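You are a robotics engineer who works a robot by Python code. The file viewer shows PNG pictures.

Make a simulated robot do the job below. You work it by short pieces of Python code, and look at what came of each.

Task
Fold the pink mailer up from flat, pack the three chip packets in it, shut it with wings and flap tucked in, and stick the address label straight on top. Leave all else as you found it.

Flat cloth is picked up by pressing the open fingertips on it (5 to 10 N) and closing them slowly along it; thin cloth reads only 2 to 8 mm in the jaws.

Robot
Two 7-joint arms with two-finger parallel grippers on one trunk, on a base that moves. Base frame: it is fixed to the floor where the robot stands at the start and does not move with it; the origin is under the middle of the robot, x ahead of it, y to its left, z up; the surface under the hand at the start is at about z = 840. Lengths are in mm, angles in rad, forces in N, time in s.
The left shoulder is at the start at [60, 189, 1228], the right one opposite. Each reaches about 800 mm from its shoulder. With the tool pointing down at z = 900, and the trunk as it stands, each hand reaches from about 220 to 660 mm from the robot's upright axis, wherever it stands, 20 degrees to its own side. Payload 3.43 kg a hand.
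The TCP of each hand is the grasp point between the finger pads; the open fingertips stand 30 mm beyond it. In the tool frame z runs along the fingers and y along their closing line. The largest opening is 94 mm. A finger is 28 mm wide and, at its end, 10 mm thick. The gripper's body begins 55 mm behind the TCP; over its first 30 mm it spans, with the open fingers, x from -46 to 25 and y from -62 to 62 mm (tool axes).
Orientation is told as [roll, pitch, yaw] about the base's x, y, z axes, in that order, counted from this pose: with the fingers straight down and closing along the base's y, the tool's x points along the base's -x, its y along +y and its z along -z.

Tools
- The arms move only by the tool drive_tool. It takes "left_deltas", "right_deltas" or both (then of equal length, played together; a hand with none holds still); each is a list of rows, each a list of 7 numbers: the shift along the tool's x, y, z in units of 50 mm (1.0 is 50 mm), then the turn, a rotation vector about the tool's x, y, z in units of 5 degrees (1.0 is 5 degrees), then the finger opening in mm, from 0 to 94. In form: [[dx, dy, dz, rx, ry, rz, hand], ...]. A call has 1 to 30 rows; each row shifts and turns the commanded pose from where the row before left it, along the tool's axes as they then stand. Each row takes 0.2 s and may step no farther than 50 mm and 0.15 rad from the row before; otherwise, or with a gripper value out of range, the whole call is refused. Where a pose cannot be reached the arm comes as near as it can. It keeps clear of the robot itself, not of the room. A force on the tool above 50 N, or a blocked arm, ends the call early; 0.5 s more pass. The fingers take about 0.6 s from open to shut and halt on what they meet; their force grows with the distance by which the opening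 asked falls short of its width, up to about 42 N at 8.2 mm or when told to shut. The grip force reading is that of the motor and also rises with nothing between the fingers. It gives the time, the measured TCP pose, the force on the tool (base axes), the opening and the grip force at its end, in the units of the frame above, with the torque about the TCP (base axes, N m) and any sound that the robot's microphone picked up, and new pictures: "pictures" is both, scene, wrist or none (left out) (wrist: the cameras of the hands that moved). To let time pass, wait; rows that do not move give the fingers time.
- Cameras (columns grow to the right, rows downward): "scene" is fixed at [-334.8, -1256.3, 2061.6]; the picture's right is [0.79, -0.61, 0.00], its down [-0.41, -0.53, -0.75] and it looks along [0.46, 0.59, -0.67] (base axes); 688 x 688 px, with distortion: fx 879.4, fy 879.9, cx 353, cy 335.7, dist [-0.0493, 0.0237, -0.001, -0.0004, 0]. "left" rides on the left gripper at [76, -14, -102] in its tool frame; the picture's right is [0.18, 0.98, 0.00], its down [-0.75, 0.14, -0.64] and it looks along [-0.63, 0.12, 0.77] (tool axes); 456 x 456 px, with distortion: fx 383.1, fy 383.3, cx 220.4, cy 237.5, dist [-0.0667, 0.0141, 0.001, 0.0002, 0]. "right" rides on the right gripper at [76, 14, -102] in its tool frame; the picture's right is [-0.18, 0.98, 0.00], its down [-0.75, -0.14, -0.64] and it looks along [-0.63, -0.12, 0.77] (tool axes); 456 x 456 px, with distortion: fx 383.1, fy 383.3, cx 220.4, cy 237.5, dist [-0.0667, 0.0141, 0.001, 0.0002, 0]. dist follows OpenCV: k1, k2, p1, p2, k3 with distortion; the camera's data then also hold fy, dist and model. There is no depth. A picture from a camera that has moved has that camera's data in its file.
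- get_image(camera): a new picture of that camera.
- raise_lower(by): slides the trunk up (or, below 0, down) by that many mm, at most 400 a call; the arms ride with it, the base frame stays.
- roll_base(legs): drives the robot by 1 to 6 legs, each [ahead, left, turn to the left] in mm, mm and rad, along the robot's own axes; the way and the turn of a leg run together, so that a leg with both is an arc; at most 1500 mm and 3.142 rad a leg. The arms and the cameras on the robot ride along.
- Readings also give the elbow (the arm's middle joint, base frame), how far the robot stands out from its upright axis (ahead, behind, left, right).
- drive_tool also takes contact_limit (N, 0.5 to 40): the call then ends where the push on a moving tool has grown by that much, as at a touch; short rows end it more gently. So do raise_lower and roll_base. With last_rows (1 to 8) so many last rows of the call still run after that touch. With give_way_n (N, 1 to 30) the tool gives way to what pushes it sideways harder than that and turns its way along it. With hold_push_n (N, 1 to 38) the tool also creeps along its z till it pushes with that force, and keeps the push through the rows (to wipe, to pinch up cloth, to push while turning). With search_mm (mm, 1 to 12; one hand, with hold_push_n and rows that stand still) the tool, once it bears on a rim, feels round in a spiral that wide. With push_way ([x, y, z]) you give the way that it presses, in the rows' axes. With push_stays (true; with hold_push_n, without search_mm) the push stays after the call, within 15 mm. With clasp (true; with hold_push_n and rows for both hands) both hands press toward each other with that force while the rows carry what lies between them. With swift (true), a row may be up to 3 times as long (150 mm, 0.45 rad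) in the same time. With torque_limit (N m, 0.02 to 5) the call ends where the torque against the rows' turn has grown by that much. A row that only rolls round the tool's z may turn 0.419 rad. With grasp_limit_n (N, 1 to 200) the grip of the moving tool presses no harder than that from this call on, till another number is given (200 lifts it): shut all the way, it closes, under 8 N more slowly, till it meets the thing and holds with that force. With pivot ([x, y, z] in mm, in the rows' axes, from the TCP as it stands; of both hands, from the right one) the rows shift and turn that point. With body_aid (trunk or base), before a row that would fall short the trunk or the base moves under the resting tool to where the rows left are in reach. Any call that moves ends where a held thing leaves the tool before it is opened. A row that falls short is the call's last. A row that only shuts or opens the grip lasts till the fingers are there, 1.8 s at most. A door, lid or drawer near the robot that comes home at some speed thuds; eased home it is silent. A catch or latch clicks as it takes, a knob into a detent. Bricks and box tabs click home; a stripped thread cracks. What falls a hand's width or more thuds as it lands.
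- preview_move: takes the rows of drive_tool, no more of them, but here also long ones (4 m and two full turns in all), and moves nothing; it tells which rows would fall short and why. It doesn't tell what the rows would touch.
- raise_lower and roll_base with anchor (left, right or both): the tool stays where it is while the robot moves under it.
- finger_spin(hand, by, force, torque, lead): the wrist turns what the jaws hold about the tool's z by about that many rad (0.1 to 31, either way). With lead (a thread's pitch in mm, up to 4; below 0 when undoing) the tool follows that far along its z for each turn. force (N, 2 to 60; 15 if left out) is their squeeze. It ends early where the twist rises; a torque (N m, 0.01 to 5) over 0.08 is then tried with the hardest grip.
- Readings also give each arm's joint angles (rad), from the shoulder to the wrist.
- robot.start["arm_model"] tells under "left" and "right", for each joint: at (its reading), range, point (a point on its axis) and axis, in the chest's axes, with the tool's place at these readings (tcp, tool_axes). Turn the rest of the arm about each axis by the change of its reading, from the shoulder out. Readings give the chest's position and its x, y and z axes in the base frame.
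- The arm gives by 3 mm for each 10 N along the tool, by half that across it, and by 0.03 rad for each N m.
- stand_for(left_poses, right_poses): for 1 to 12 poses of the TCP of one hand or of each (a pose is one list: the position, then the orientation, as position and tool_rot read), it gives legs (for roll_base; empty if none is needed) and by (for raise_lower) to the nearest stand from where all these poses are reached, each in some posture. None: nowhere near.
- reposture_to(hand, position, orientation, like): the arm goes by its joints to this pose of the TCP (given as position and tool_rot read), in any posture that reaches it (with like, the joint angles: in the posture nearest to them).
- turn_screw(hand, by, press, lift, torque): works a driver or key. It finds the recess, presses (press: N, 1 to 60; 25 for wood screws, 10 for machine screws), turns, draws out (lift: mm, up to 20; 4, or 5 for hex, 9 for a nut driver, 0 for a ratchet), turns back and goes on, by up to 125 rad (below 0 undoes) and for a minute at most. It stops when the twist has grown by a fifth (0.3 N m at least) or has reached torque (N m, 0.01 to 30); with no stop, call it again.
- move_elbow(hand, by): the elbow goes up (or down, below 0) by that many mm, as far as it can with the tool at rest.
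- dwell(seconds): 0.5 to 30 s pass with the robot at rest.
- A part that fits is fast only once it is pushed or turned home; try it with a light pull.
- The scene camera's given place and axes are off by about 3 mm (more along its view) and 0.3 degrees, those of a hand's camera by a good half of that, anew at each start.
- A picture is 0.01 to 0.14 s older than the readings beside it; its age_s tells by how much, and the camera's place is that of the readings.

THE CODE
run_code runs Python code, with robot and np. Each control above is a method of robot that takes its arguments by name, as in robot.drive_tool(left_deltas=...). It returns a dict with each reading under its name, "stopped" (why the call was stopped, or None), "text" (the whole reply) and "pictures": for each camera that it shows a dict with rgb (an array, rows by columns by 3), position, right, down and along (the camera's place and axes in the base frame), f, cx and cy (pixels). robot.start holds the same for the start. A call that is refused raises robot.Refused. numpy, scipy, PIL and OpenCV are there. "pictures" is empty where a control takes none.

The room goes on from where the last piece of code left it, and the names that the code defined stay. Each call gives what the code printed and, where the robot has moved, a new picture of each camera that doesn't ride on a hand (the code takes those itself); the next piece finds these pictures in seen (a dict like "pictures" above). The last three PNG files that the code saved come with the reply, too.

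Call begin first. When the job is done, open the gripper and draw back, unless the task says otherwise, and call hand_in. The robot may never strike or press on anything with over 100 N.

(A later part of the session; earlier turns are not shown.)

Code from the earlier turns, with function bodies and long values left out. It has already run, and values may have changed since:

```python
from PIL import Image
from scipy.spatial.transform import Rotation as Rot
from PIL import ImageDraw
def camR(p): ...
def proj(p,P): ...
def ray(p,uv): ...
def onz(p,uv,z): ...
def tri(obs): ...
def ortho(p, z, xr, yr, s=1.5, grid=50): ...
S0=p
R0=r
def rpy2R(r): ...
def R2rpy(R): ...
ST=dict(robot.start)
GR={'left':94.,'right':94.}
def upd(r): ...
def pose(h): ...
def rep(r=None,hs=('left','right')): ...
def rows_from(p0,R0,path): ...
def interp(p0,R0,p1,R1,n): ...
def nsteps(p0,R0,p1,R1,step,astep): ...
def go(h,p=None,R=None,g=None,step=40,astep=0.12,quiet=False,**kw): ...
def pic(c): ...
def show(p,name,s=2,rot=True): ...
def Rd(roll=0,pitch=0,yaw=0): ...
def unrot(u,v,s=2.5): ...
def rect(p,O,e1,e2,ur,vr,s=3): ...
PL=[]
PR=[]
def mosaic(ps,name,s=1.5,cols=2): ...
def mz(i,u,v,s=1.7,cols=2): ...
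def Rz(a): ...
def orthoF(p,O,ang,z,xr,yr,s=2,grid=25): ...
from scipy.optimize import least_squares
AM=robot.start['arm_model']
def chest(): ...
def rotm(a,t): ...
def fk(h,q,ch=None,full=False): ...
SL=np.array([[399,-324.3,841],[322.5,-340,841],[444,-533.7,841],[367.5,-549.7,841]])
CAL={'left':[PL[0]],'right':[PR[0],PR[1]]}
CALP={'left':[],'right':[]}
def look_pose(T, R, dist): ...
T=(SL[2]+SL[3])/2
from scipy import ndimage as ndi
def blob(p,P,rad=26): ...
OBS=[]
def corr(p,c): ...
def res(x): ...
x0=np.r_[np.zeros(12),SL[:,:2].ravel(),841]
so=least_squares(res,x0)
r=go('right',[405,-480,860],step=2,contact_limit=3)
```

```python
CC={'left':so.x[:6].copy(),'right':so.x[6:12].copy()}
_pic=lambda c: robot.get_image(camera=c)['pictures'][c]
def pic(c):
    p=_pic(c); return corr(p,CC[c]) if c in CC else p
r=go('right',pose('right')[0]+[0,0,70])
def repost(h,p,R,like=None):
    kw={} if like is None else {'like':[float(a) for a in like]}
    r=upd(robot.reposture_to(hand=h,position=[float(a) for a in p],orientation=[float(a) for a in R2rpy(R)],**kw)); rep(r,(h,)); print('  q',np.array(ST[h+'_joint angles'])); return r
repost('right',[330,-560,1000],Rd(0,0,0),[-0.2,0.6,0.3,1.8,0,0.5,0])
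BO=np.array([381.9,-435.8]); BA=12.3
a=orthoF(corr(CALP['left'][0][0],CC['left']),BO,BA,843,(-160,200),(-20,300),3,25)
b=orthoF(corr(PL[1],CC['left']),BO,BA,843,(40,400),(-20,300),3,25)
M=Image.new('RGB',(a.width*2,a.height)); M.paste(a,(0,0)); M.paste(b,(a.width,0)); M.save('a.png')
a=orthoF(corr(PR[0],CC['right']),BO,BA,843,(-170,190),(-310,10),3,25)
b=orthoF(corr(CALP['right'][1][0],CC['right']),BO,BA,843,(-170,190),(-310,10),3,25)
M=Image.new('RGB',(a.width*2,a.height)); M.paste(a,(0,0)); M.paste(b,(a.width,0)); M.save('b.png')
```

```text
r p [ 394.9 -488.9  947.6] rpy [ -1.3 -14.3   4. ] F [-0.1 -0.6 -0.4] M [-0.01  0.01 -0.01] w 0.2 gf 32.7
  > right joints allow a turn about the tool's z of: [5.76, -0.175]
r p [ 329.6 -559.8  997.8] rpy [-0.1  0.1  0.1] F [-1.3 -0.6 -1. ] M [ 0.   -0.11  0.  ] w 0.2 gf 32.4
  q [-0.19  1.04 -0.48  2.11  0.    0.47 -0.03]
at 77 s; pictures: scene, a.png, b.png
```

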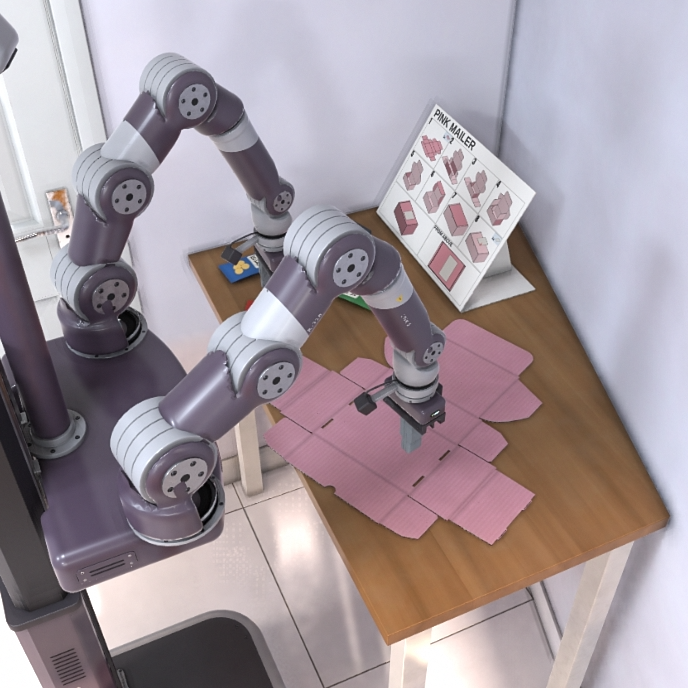

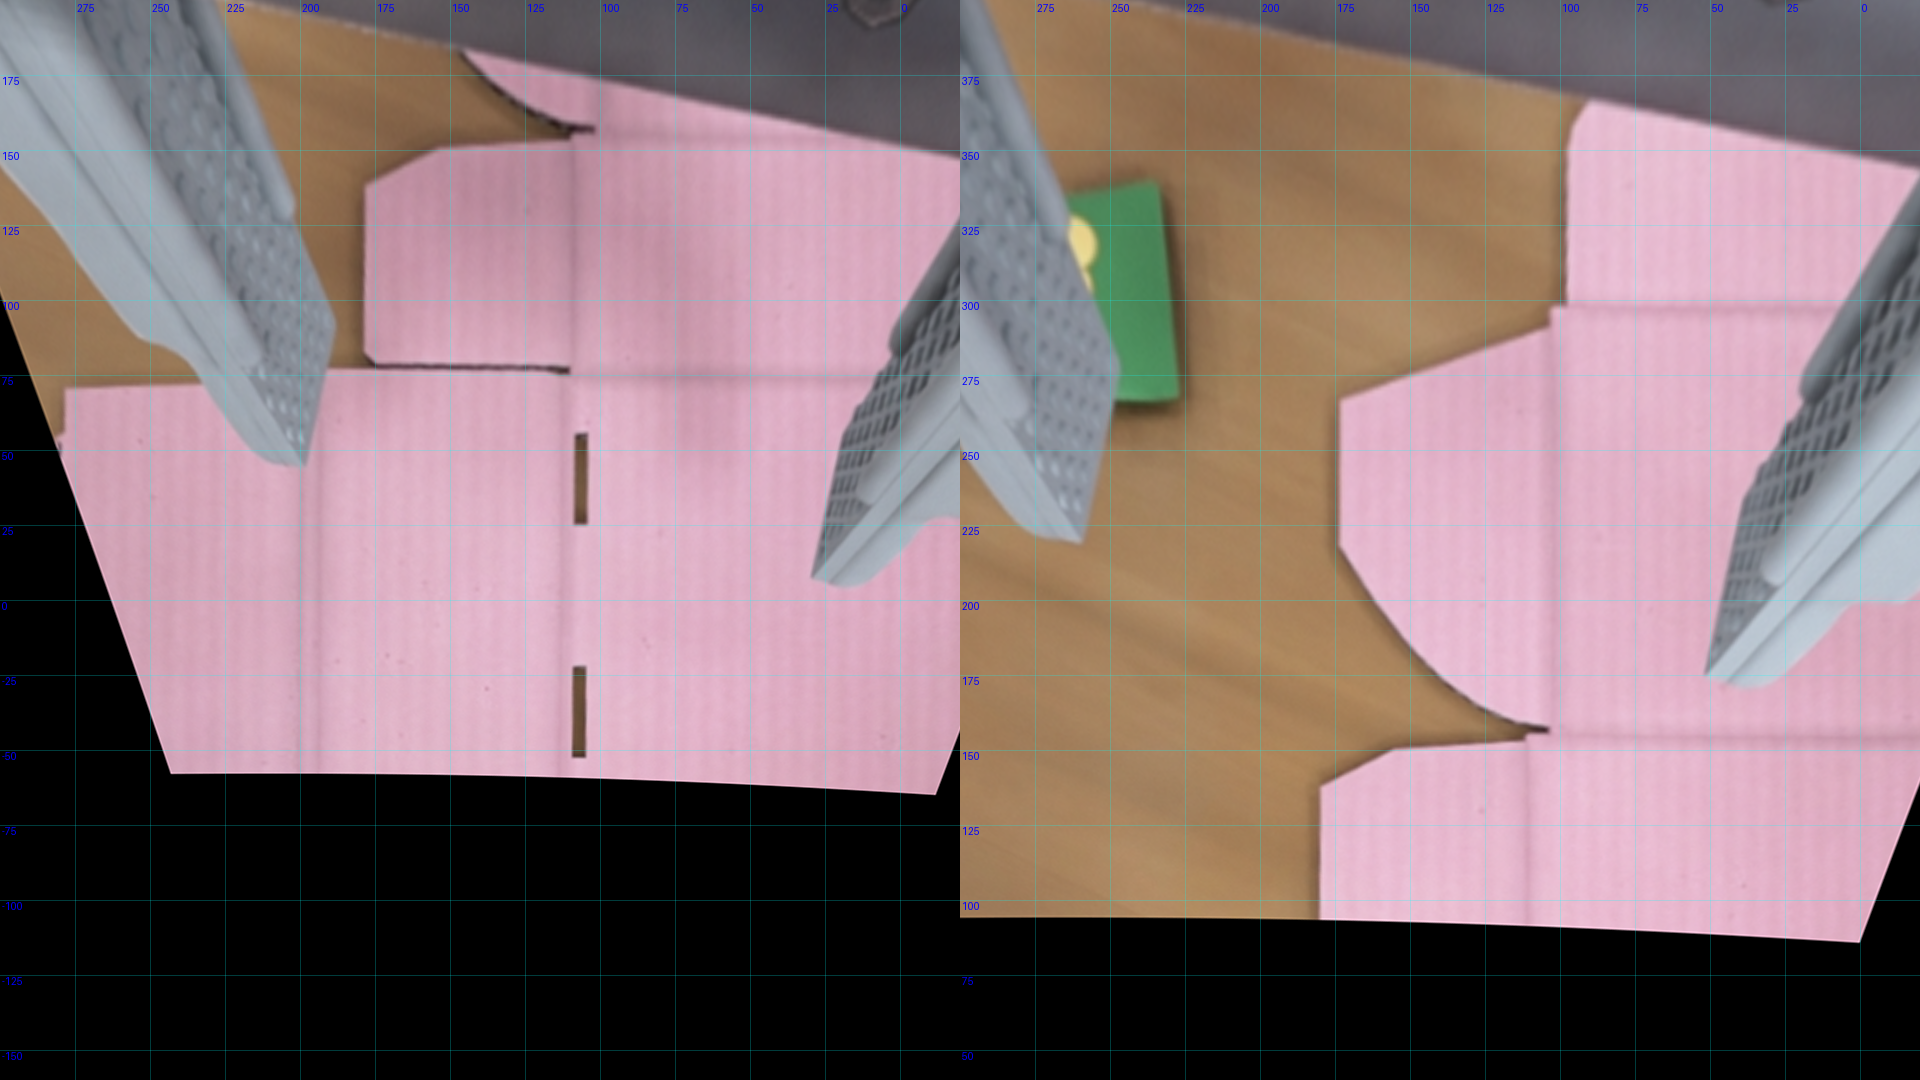

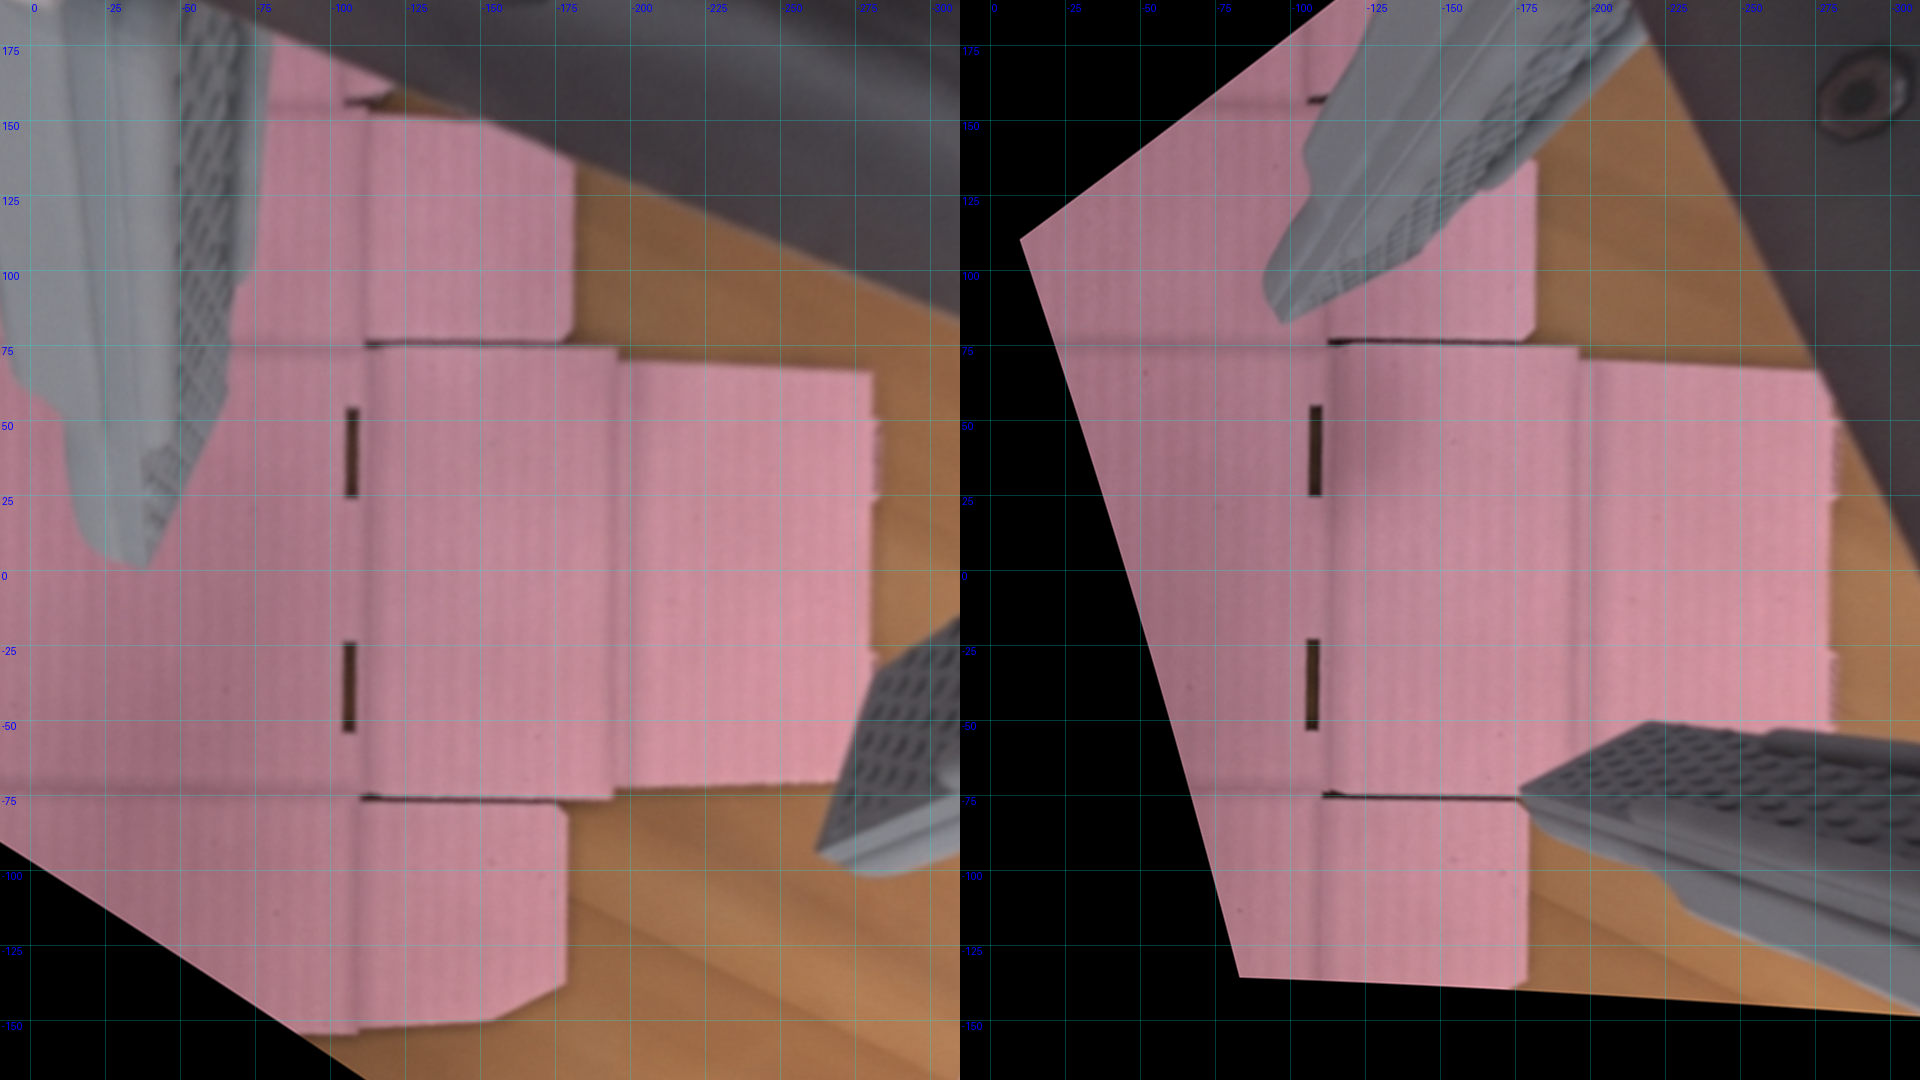

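```python
pv=robot.preview_move(right_deltas=[[0,0,1,0,0,0,0],[-8,0,0,0,0,0,0]]); print(pv)
pv=robot.preview_move(right_deltas=[[0,0,1,0,0,0,0]]); print(pv)
# left camera looks at the closed right gripper
r=go('right',[330,-500,1000],Rd(0,0,0))
R=Rd(0,0,-90)@Rot.from_euler('y',0,degrees=True).as_matrix()
R=Rz(-90)@Rd(0,-50,0)
Tp=pose('right')[0]+[0,0,25]
pp=look_pose(Tp,R,270); print(pp)
r=go('left',pp+[0,40,0],R); r=go('left',pp,R)
G1=pic('left')
r=go('right',None,Rd(0,0,90)); G2=pic('left'); p2=pose('right')
r=go('right',None,None,g=60); r=upd(robot.dwell(seconds=0.6)); G3=pic('left')
mosaic([G1,G2,G3,pic('right')],'a.png',1.7)
```

```text
{'stopped': None, 'text': 'right hand would fall short: row 2 (row 2: joint 6 at its end (1 is at the shoulder); short by 249.0 mm and 0.0 rad; no clear posture reaches the last pose from here; it does with the base 300.0 mm ahead and 0.0 to the left; with body_aid the robot looks for a place from which the rows are in reach)', 'right hand would fall short': 'row 2 (row 2: joint 6 at its end (1 is at the shoulder); short by 249.0 mm and 0.0 rad; no clear posture reaches the last pose from here; it does with the base 300.0 mm ahead and 0.0 to the left; with body_aid the robot looks for a place from which the rows are in reach)', 'pictures': {}}
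{'stopped': None, 'text': 'every row is in reach', 'every row is in reach': '', 'pictures': {}}
r p [ 330.7 -501.2 1002.4] rpy [-0.2 -0.1  0.1] F [ 1.2 -0.4 -0.5] M [-0.02  0.    0.01] w 0.2 gf 32.6
  > right joints allow a turn about the tool's z of: [2.793, -3.142]
[ 330.7  -372.9  1107.96]
l p [ 330.8 -333.  1107.7] rpy [  0.4 -50.  -90.1] F [0.7 0.  0.1] M [ 0.   -0.01  0.02] w 93.9 gf 0.0
  > left joints allow a turn about the tool's z of: [0.349, -5.585]
l p [ 331.3 -373.8 1107.5] rpy [ -0.5 -50.2 -90.1] F [-0.3  0.2 -0.5] M [0.02 0.02 0.  ] w 93.9 gf 0.0
  > left joints allow a turn about the tool's z of: [0.524, -5.585]
r p [ 330.2 -500.7 1001.9] rpy [ 0.   0.1 89.8] F [0.4 0.1 0.4] M [0.02 0.02 0.02] w 0.2 gf 32.7
  > right joints allow a turn about the tool's z of: [4.363, -1.571]
r p [ 328.9 -499.9 1001.2] rpy [-0.2 -0.3 89.8] F [ 0.5  0.7 -0.4] M [ 0.   -0.05 -0.01] w 59.7 gf 0.0
  > right joints allow a turn about the tool's z of: [4.363, -1.571]
at 88 s; pictures: scene, a.png
```

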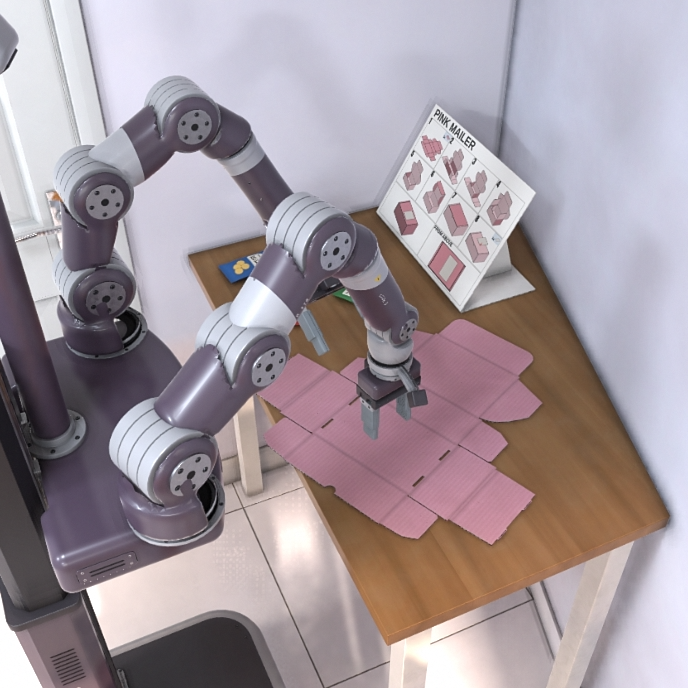

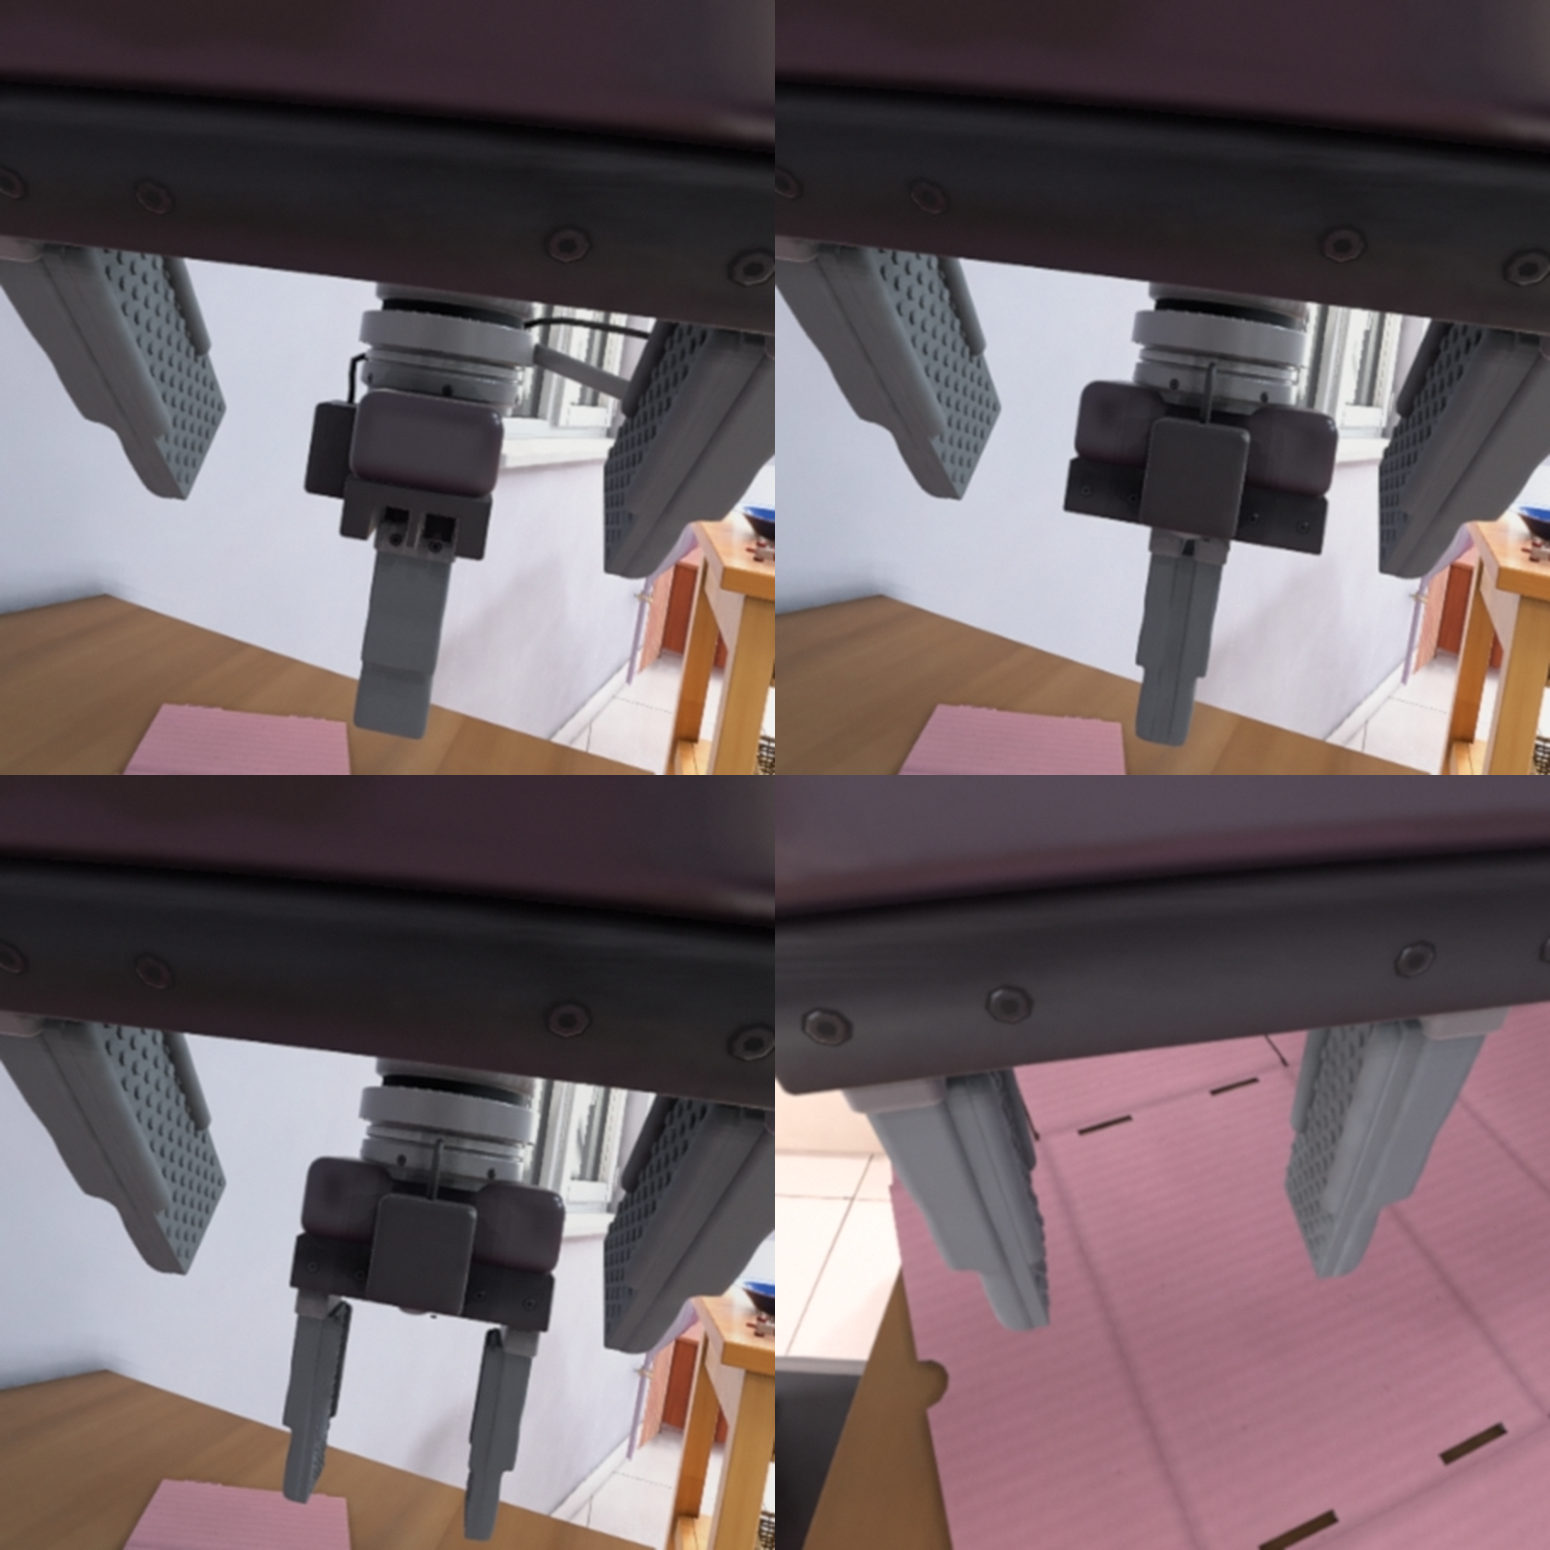

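```python
SLc=np.c_[so.x[12:20].reshape(4,2),np.full(4,843.)]
def blobS(p,P):
    uv=proj(p,P); g=p['rgb'][...,0].astype(float)+p['rgb'][...,2]
    bg=ndi.median_filter(g,15); d=np.clip(1-g/bg,0,1)
    lab,n=ndi.label(d>0.2); best=None
    for i in range(1,n+1):
        m=lab==i
        if not 10<m.sum()<100: continue
        c=np.array(ndi.center_of_mass(d*m))[::-1]
        if np.linalg.norm(c-uv)<12 and (best is None or np.linalg.norm(c-uv)<np.linalg.norm(best-uv)): best=c
    return best
cs=[blobS(S0,P) for P in SLc]; print(cs,proj(S0,SLc))
def resS(x): return np.r_[np.ravel([(proj(corr(S0,x),P)-c)/0.4 for P,c in zip(SLc,cs)]),x[:3]/[3,3,5],x[3:]/0.005]
sS=least_squares(resS,np.zeros(6)); CC['scene']=sS.x; print(sS.x,sS.fun)
S0c=corr(S0,CC['scene'])
TC=onz(S0c,[(389,641),(668,522),(188,255)],841); print(TC)

CMD={h:pose(h) for h in('left','right')}
class Short(Exception): pass
def sync(h,a=1.0):
    p,R=pose(h); p0,R0=CMD[h]
    CMD[h]=(p0+a*(p-p0),R0@Rot.from_rotvec(a*Rot.from_matrix(R0.T@R).as_rotvec()).as_matrix())
LOG=[]
def play(paths,check=True,quiet=False,**kw):
    """paths: {hand:[(p,R,g),...]} one entry per row"""
    n=max(len(v) for v in paths.values())
    paths={h:list(v)+[v[-1]]*(n-len(v)) for h,v in paths.items()}
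    for i in range(0,n,30):
        args={h+'_deltas':rows_from(*CMD[h],v[i:i+30]) for h,v in paths.items()}
        if check:
            pv=robot.preview_move(**args)
            if 'every row is in reach' not in pv['text'] or 'short' in pv['text']: raise Short(pv['text'])
        r=upd(robot.drive_tool(**args,**kw)); LOG.append(r['text'])
        bad=r['stopped'] or 'out of reach' in r['text']
        for h,v in paths.items():
            last=v[i:i+30][-1]; GR[h]=last[2]
            if bad or 'hold_push_n' in kw or 'give_way_n' in kw: sync(h)
            else:
                CMD[h]=(np.array(last[0],float),last[1])
                if np.linalg.norm(ST[h+'_force'])<2.5: sync(h,0.35)
        if bad: break
    if not quiet: rep(r,tuple(paths))
    if 'out of reach' in r['text']: raise Short('fell short')
    return r
def rep(r=None,hs=('left','right')):
    for h in hs:
        p,R=pose(h)
        print(h[0],'W',toW(p).round(1),'rpyW',np.degrees(R2rpy(WR.T@R)).round(1),'F',(WR.T@np.array(ST[h+'_force'])).round(1),'w',ST[h+'_width'],'q',np.array(ST[h+'_joint angles']))
    if r is not None:
        for line in r['text'].split('\n'):
            k=line.split(':')[0]
            if not(k.startswith(('left_','right_')) or 'joints allow' in k or k in('t','trunk travel left (down, up)','robot x, y, heading','stands out','chest position','chest axes')): print('  >',line)
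WA=np.degrees(np.arctan2(*(TC[2]-TC[0])[[1,0]]))-90; WR=Rz(WA); WO=np.array([TC[0][0],TC[0][1],0]); print(WA)
def toW(p): return (np.array(p,float)-WO)@WR
def frW(p): return np.array(p,float)@WR.T+WO
im=orthoF(S0c,WO,WA,841,(-100,750),(-60,1100),1.3,50); im.save('a.png')
print(toW([*BO,0]),toW([*ST['robot x, y, heading'][:2],0]))
```

```text
[array([353.88, 400.21]), array([326.73, 423.32]), array([444.09, 455.16]), array([418.12, 481.07])] [[355.06 397.92]
 [328.61 420.5 ]
 [446.15 451.94]
 [420.15 477.63]]
[ 0.87 -1.27  0.8  -0.   -0.    0.  ] [-1.03  1.09  0.35 -0.48  0.56  0.06  0.14 -0.71  0.29 -0.42  0.16 -0.46 -0.19  0.97]
[[ 130.77 -754.    841.  ]
 [ 645.94 -876.31  841.  ]
 [ 380.77  286.4   841.  ]]
-13.511875373727833
[169.84 368.07   0.  ] [-311.61  336.51    0.  ]
at 88 s; pictures: a.png
```

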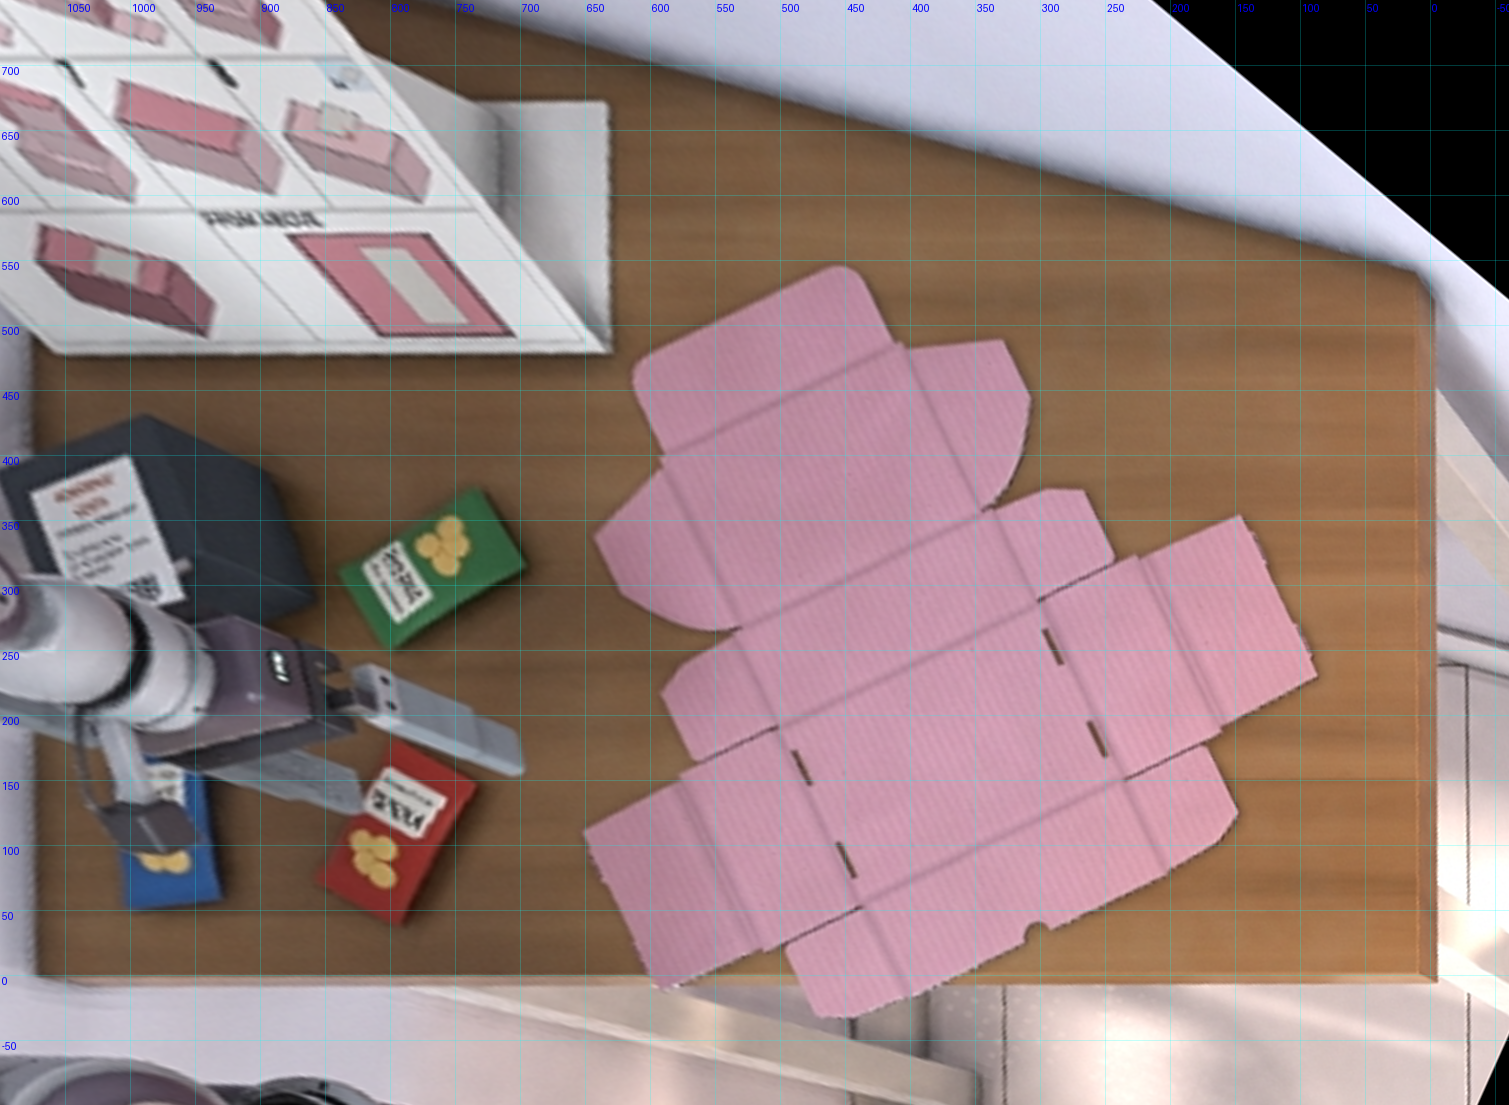

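```python
def RW(roll=0,pitch=0,yaw=0): return WR@Rd(roll,pitch,yaw)
def seg(h,p=None,R=None,g=None,step=40,astep=0.12,n=None,start=None):
    p0,R0=start[:2] if start is not None else CMD[h]
    p=p0 if p is None else np.array(p,float); R=R0 if R is None else R
    g=(start[2] if start is not None and len(start)>2 else GR[h]) if g is None else g
    n=n or nsteps(p0,R0,p,R,step,astep)
    return [(a,b,g) for a,b in interp(p0,R0,p,R,n)]
def mv(h,pw=None,R=None,g=None,step=40,astep=0.12,n=None,**kw):
    return play({h:seg(h,None if pw is None else frW(pw),R,g,step,astep,n)},**kw)
_repost=repost
def repost(h,pw,R,like=None):
    kw={} if like is None else {'like':[float(a) for a in like]}
    r=upd(robot.reposture_to(hand=h,position=[float(a) for a in frW(pw)],orientation=[float(a) for a in R2rpy(R)],**kw)); sync(h); rep(r,(h,)); return r
def cw(h): return toW(CMD[h][0])
mv('left',[30,600,1090],RW(0,0,0))
BW=np.array([169.8,368.1,0]); BAW=BA-WA
pv_=BW+Rz(BAW)@[40,0,0]
mv('right',[pv_[0],pv_[1],900],RW(0,0,BAW),g=94)
r=mv('right',[pv_[0],pv_[1],865],step=2,contact_limit=3)
```

```text
l W [  29.7  599.4 1088.2] rpyW [0.1 0.1 0.2] F [-0.5 -0.1 -0.8] w 93.9 q [ 0.22  0.23  0.19  2.22  0.    0.5  -0.24]
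r W [207.6 386.  901.2] rpyW [ 0.   0.2 25.7] F [-0.2 -0.1 -0.7] w 94.1 q [-0.46  1.45 -0.38  1.37  0.    0.69  0.02]
r W [208.2 386.2 873. ] rpyW [ 0.   0.2 25.8] F [0.2 0.  0. ] w 94.1 q [-0.46  1.52 -0.35  1.31  0.    0.67  0.02]
  > stopped in row 16 (right hand): the force on the tool changed by as much as was asked; the commanded pose now lies on the row's line, as far along as the tool got
at 98 s; pictures: scene
```

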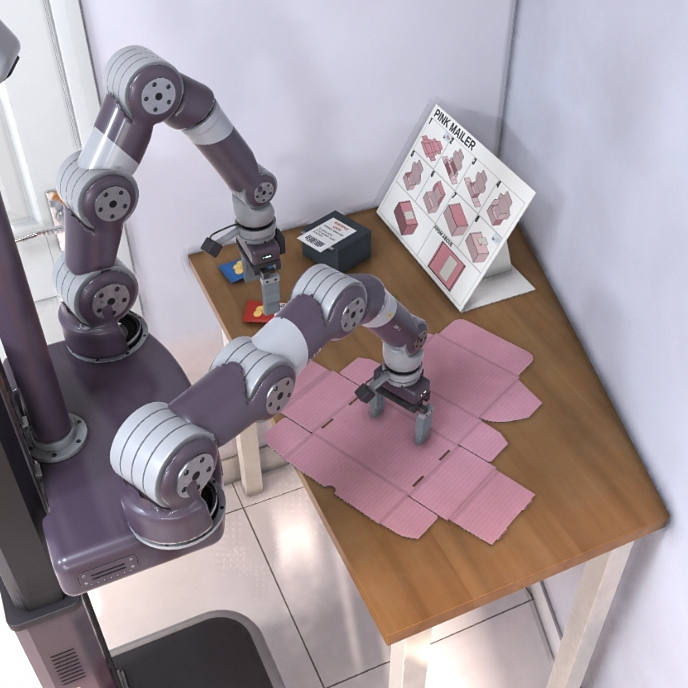

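```python
r=mv('right',n=5,hold_push_n=8)
z=cw('right')[2]
r=mv('right',[150,352,z],RW(0,0,13),step=6,astep=0.03,hold_push_n=8)
print(r['text'])
```

```text
r W [207.9 386.3 872.8] rpyW [ 0.   0.1 25.8] F [-3.2 -3.   9.3] w 94.1 q [-0.46  1.52 -0.35  1.3   0.    0.67  0.02]
r W [151.1 352.7 874.2] rpyW [ 0.  -0.1 12.8] F [2.2 1.5 7. ] w 94.1 q [-0.45  1.33 -0.27  1.68  0.    0.4   0.24]
t: 102.3
left_position: [298.9, -178.3, 1089.5]
left_tool_rot: [0.001, 0.002, -0.234]
left_force: [-0.6, -0.3, 0.5]
left_moment: [-0.01, -0.02, 0.04]
left_width: 93.9
left_grip_force: 0.1
left_joint angles: [0.222, 0.229, 0.188, 2.222, -0.002, 0.503, -0.236]
left_elbow: [139.0, -179.4, 1516.9]
right_position: [360.1, -446.4, 874.2]
right_tool_rot: [0.0, -0.001, -0.013]
right_force: [2.5, 0.9, 7.0]
right_moment: [0.08, -0.07, 0.04]
right_width: 94.1
right_grip_force: 0.0
right_joint angles: [-0.445, 1.332, -0.269, 1.679, 0.0, 0.398, 0.241]
right_elbow: [227.3, -477.9, 1316.6]
right joints allow a turn about the tool's z of: [2.793, -3.142]
trunk travel left (down, up): [-802.0, 188.0]
robot x, y, heading: [-93.6, -354.0, -0.217]
stands out: [517.0, 254.0, 317.0, 275.0]
chest position: [-93.4, -350.1, 1229.1]
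chest axes: [[0.9764, -0.2162, -0.0013], [0.2162, 0.9764, -0.0011], [0.0016, 0.0008, 1.0]]
at 102 s; pictures: scene
```

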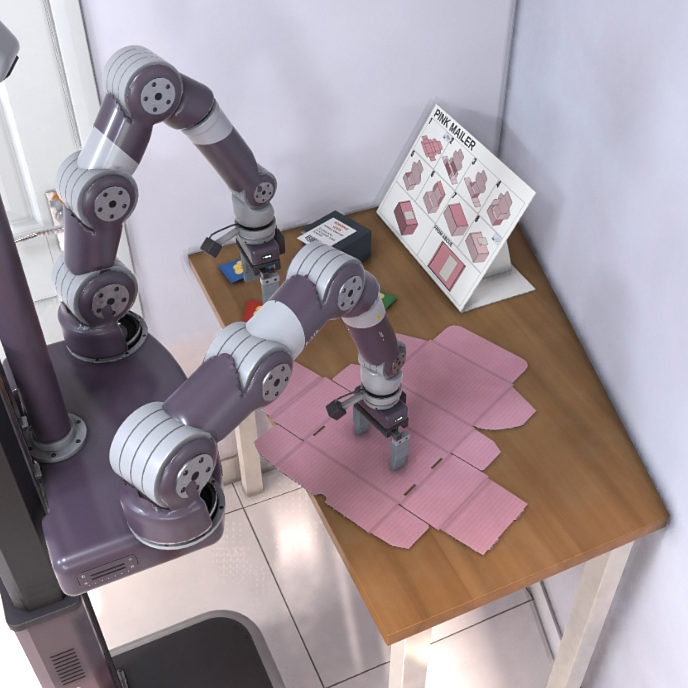

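```python
ZT=843.0
def mir(poly): return [(x,-y) for x,y in poly]
wing=[(158,103),(159,112),(165,126),(177,142),(196,159),(218,173.5),(267,173.5),(291,103)]
PAN={ # name:(parent,hinge point,axis,polygon)
 'base':(None,None,None,[(-74.5,-112.5),(74.5,-112.5),(74.5,112.5),(-74.5,112.5)]),
 'F':('base',(-74.5,0),(0,1,0),[(-74.5,-109.5),(-154.5,-109.5),(-154.5,-11),(-146,-7),(-143.5,0),(-146,7),(-154.5,11),(-154.5,109.5),(-74.5,109.5)]),
 'B':('base',(74.5,0),(0,-1,0),[(74.5,-109.5),(154.5,-109.5),(154.5,109.5),(74.5,109.5)]),
 'lid':('B',(154.5,0),(0,-1,0),[(154.5,-103),(297,-103),(297,103),(154.5,103)]),
 'flap':('lid',(297,0),(0,-1,0),[(297,-98),(352,-98),(366,-92),(372,-78),(372,78),(366,92),(352,98),(297,98)])}
for s,n in((1,'L'),(-1,'R')):
    f=(lambda p:p) if s>0 else mir
    ear=[(77.5,109.5),(77.5,175),(82,179.5),(138,179.5),(151,155),(153,109.5)]
    PAN['eB'+n]=('B',(0,109.5*s),(s,0,0),f(ear))
    PAN['eF'+n]=('F',(0,109.5*s),(s,0,0),f([(-x,y) for x,y in ear]))
    PAN['w'+n]=('lid',(0,103*s),(s,0,0),f(wing))
    PAN['o'+n]=('base',(0,112.5*s),(s,0,0),f([(-76,112.5),(76,112.5),(76,194.5),(-76,194.5)]))
    PAN['s'+n]=('o'+n,(0,194.5*s),(s,0,0),f([(-71.5,194.5),(71.5,194.5),(71.5,201),(-71.5,201)]))
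    PAN['i'+n]=('s'+n,(0,201*s),(s,0,0),f([(-71.5,201),(71.5,201),(68,279.5),(-68,279.5)]))
BX={'u':150.,'v':350.,'a':22.}; BX.update({k:0. for k in PAN if k!='base'})
def frames(st):
    # panel frames: flat blank coordinates -> W coordinates
    Fr={'base':(Rz(st['a'])@Rot.from_euler('xy',[st.get('rx',0),st.get('ry',0)],degrees=True).as_matrix(),np.array([st['u'],st['v'],ZT+st.get('dz',0)]))}
    for k,(par,hp,ax,_) in PAN.items():
        if par is None: continue
        R,t=Fr[par]; Ri=rotm(np.array(ax,float),np.radians(st[k])); hp=np.array([*hp,0.])
        Fr[k]=(R@Ri,t+R@(hp-Ri@hp))
    return Fr
def ppt(k,x,y,z=0,st=None):
    R,t=frames(st or BX)[k]; return R@np.array([x,y,z],float)+t
def polys(st):
    Fr=frames(st); return {k:np.c_[np.array(PAN[k][3]),np.zeros(len(PAN[k][3]))]@Fr[k][0].T+Fr[k][1] for k in PAN}
def dens(P,d=6):
    out=[]
    for a,b in zip(P,np.roll(P,-1,0)):
        n=max(1,int(np.linalg.norm(b-a)/d)); out+=[a+(b-a)*i/n for i in range(n)]
    return np.array(out)
def view(p,st=None,s=2,crop=None,wire=True,only=None):
    rot=p['rgb'].shape[0]==456; N=p['rgb'].shape[0]
    im=Image.fromarray(p['rgb'])
    if rot: im=im.rotate(180)
    crop=crop or (0,0,N,N)
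    im=im.crop(crop).resize((int((crop[2]-crop[0])*s),int((crop[3]-crop[1])*s)),Image.LANCZOS)
    if wire:
        d=ImageDraw.Draw(im,'RGBA')
        for k,P in polys(st or BX).items():
            if only and k not in only: continue
            uv=proj(p,frW(dens(P))); ok=uv[:,0]>-5e3
            if rot: uv=N-1-uv
            uv=(uv+0.5-crop[:2])*s
            for i in range(len(uv)):
                j=(i+1)%len(uv)
                if ok[i] and ok[j]: d.line([*uv[i],*uv[j]],fill=(0,255,0,150),width=1)
    return im
def unview(p,u,v,s=2,crop=None):
    N=p['rgb'].shape[0]; crop=crop or (0,0,N,N); uv=np.array([u,v])/s+crop[:2]-0.5
    return N-1-uv if N==456 else uv
def pinkmask(p):
    a=p['rgb'].astype(float)+1; r,g,b=a[...,0],a[...,1],a[...,2]
    return (r/g>1.14)&(b/g>1.0)&(r>105)&(r/b>1.07)&(r/b<1.5)
def fitflat(p,keys=('u','v','a'),st=None,only=None):
    # fit outline of the model to the border pink / wood
    st=dict(st or BX); m=pinkmask(p); m=ndi.binary_opening(ndi.binary_closing(m,iterations=2),iterations=2)
    a=p['rgb'].astype(float)+1; wood=(a[...,0]/a[...,2]>1.45)&(a[...,1]/a[...,2]>1.15)
    lab,n=ndi.label(m); sz=ndi.sum(m,lab,range(1,n+1)); m=np.isin(lab,1+np.where(sz>1500)[0]); m=ndi.binary_fill_holes(m)
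    bd=m&~ndi.binary_erosion(m)&ndi.binary_dilation(ndi.binary_opening(wood),iterations=3)
    E=np.argwhere(bd)[:,::-1].astype(float)
    from scipy.spatial import cKDTree
    def f(x):
        s2=dict(st); s2.update(zip(keys,x))
        P=np.vstack([dens(v,1.5) for k,v in polys(s2).items() if k!='base' and (not only or k in only)])
        return cKDTree(proj(p,frW(P))).query(E)[0]
    x=[st[k] for k in keys]
    for sc in(10,3,1): x=least_squares(f,x,loss='cauchy',f_scale=sc,diff_step=None,x_scale=1).x
    st.update(zip(keys,map(float,x))); print('fit',{k:round(st[k],1) for k in keys},'median px',np.median(f(x)).round(2),len(E))
    return st
SC=(220,250,620,650)
S=pic('scene'); BX.update(u=115,v=335,a=22); BX=fitflat(S); view(S,s=3,crop=SC).save('a.png')
```

```text
fit {'u': 148.9, 'v': 357.5, 'a': 25.3} median px 0.48 616
at 102 s; pictures: a.png
```

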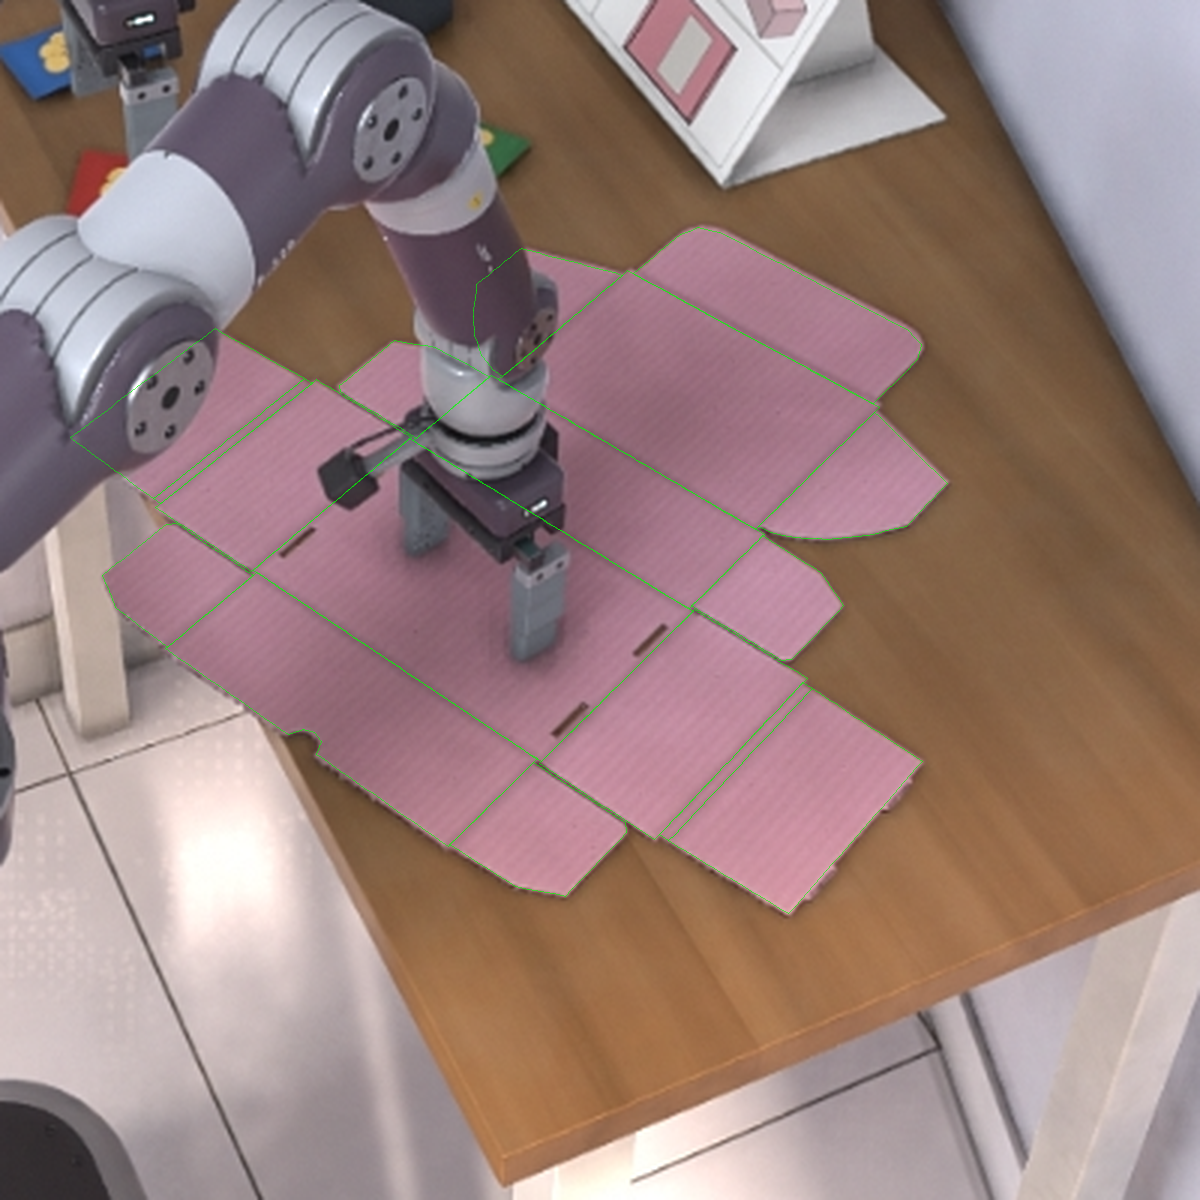

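```python
from matplotlib.path import Path as MPath
```

```text
Traceback (most recent call last):
  File "code19", line 2, in <module>
    from matplotlib.path import Path as MPath
ModuleNotFoundError: No module named 'matplotlib'
at 102 s; pictures: none, as the robot has not moved
```

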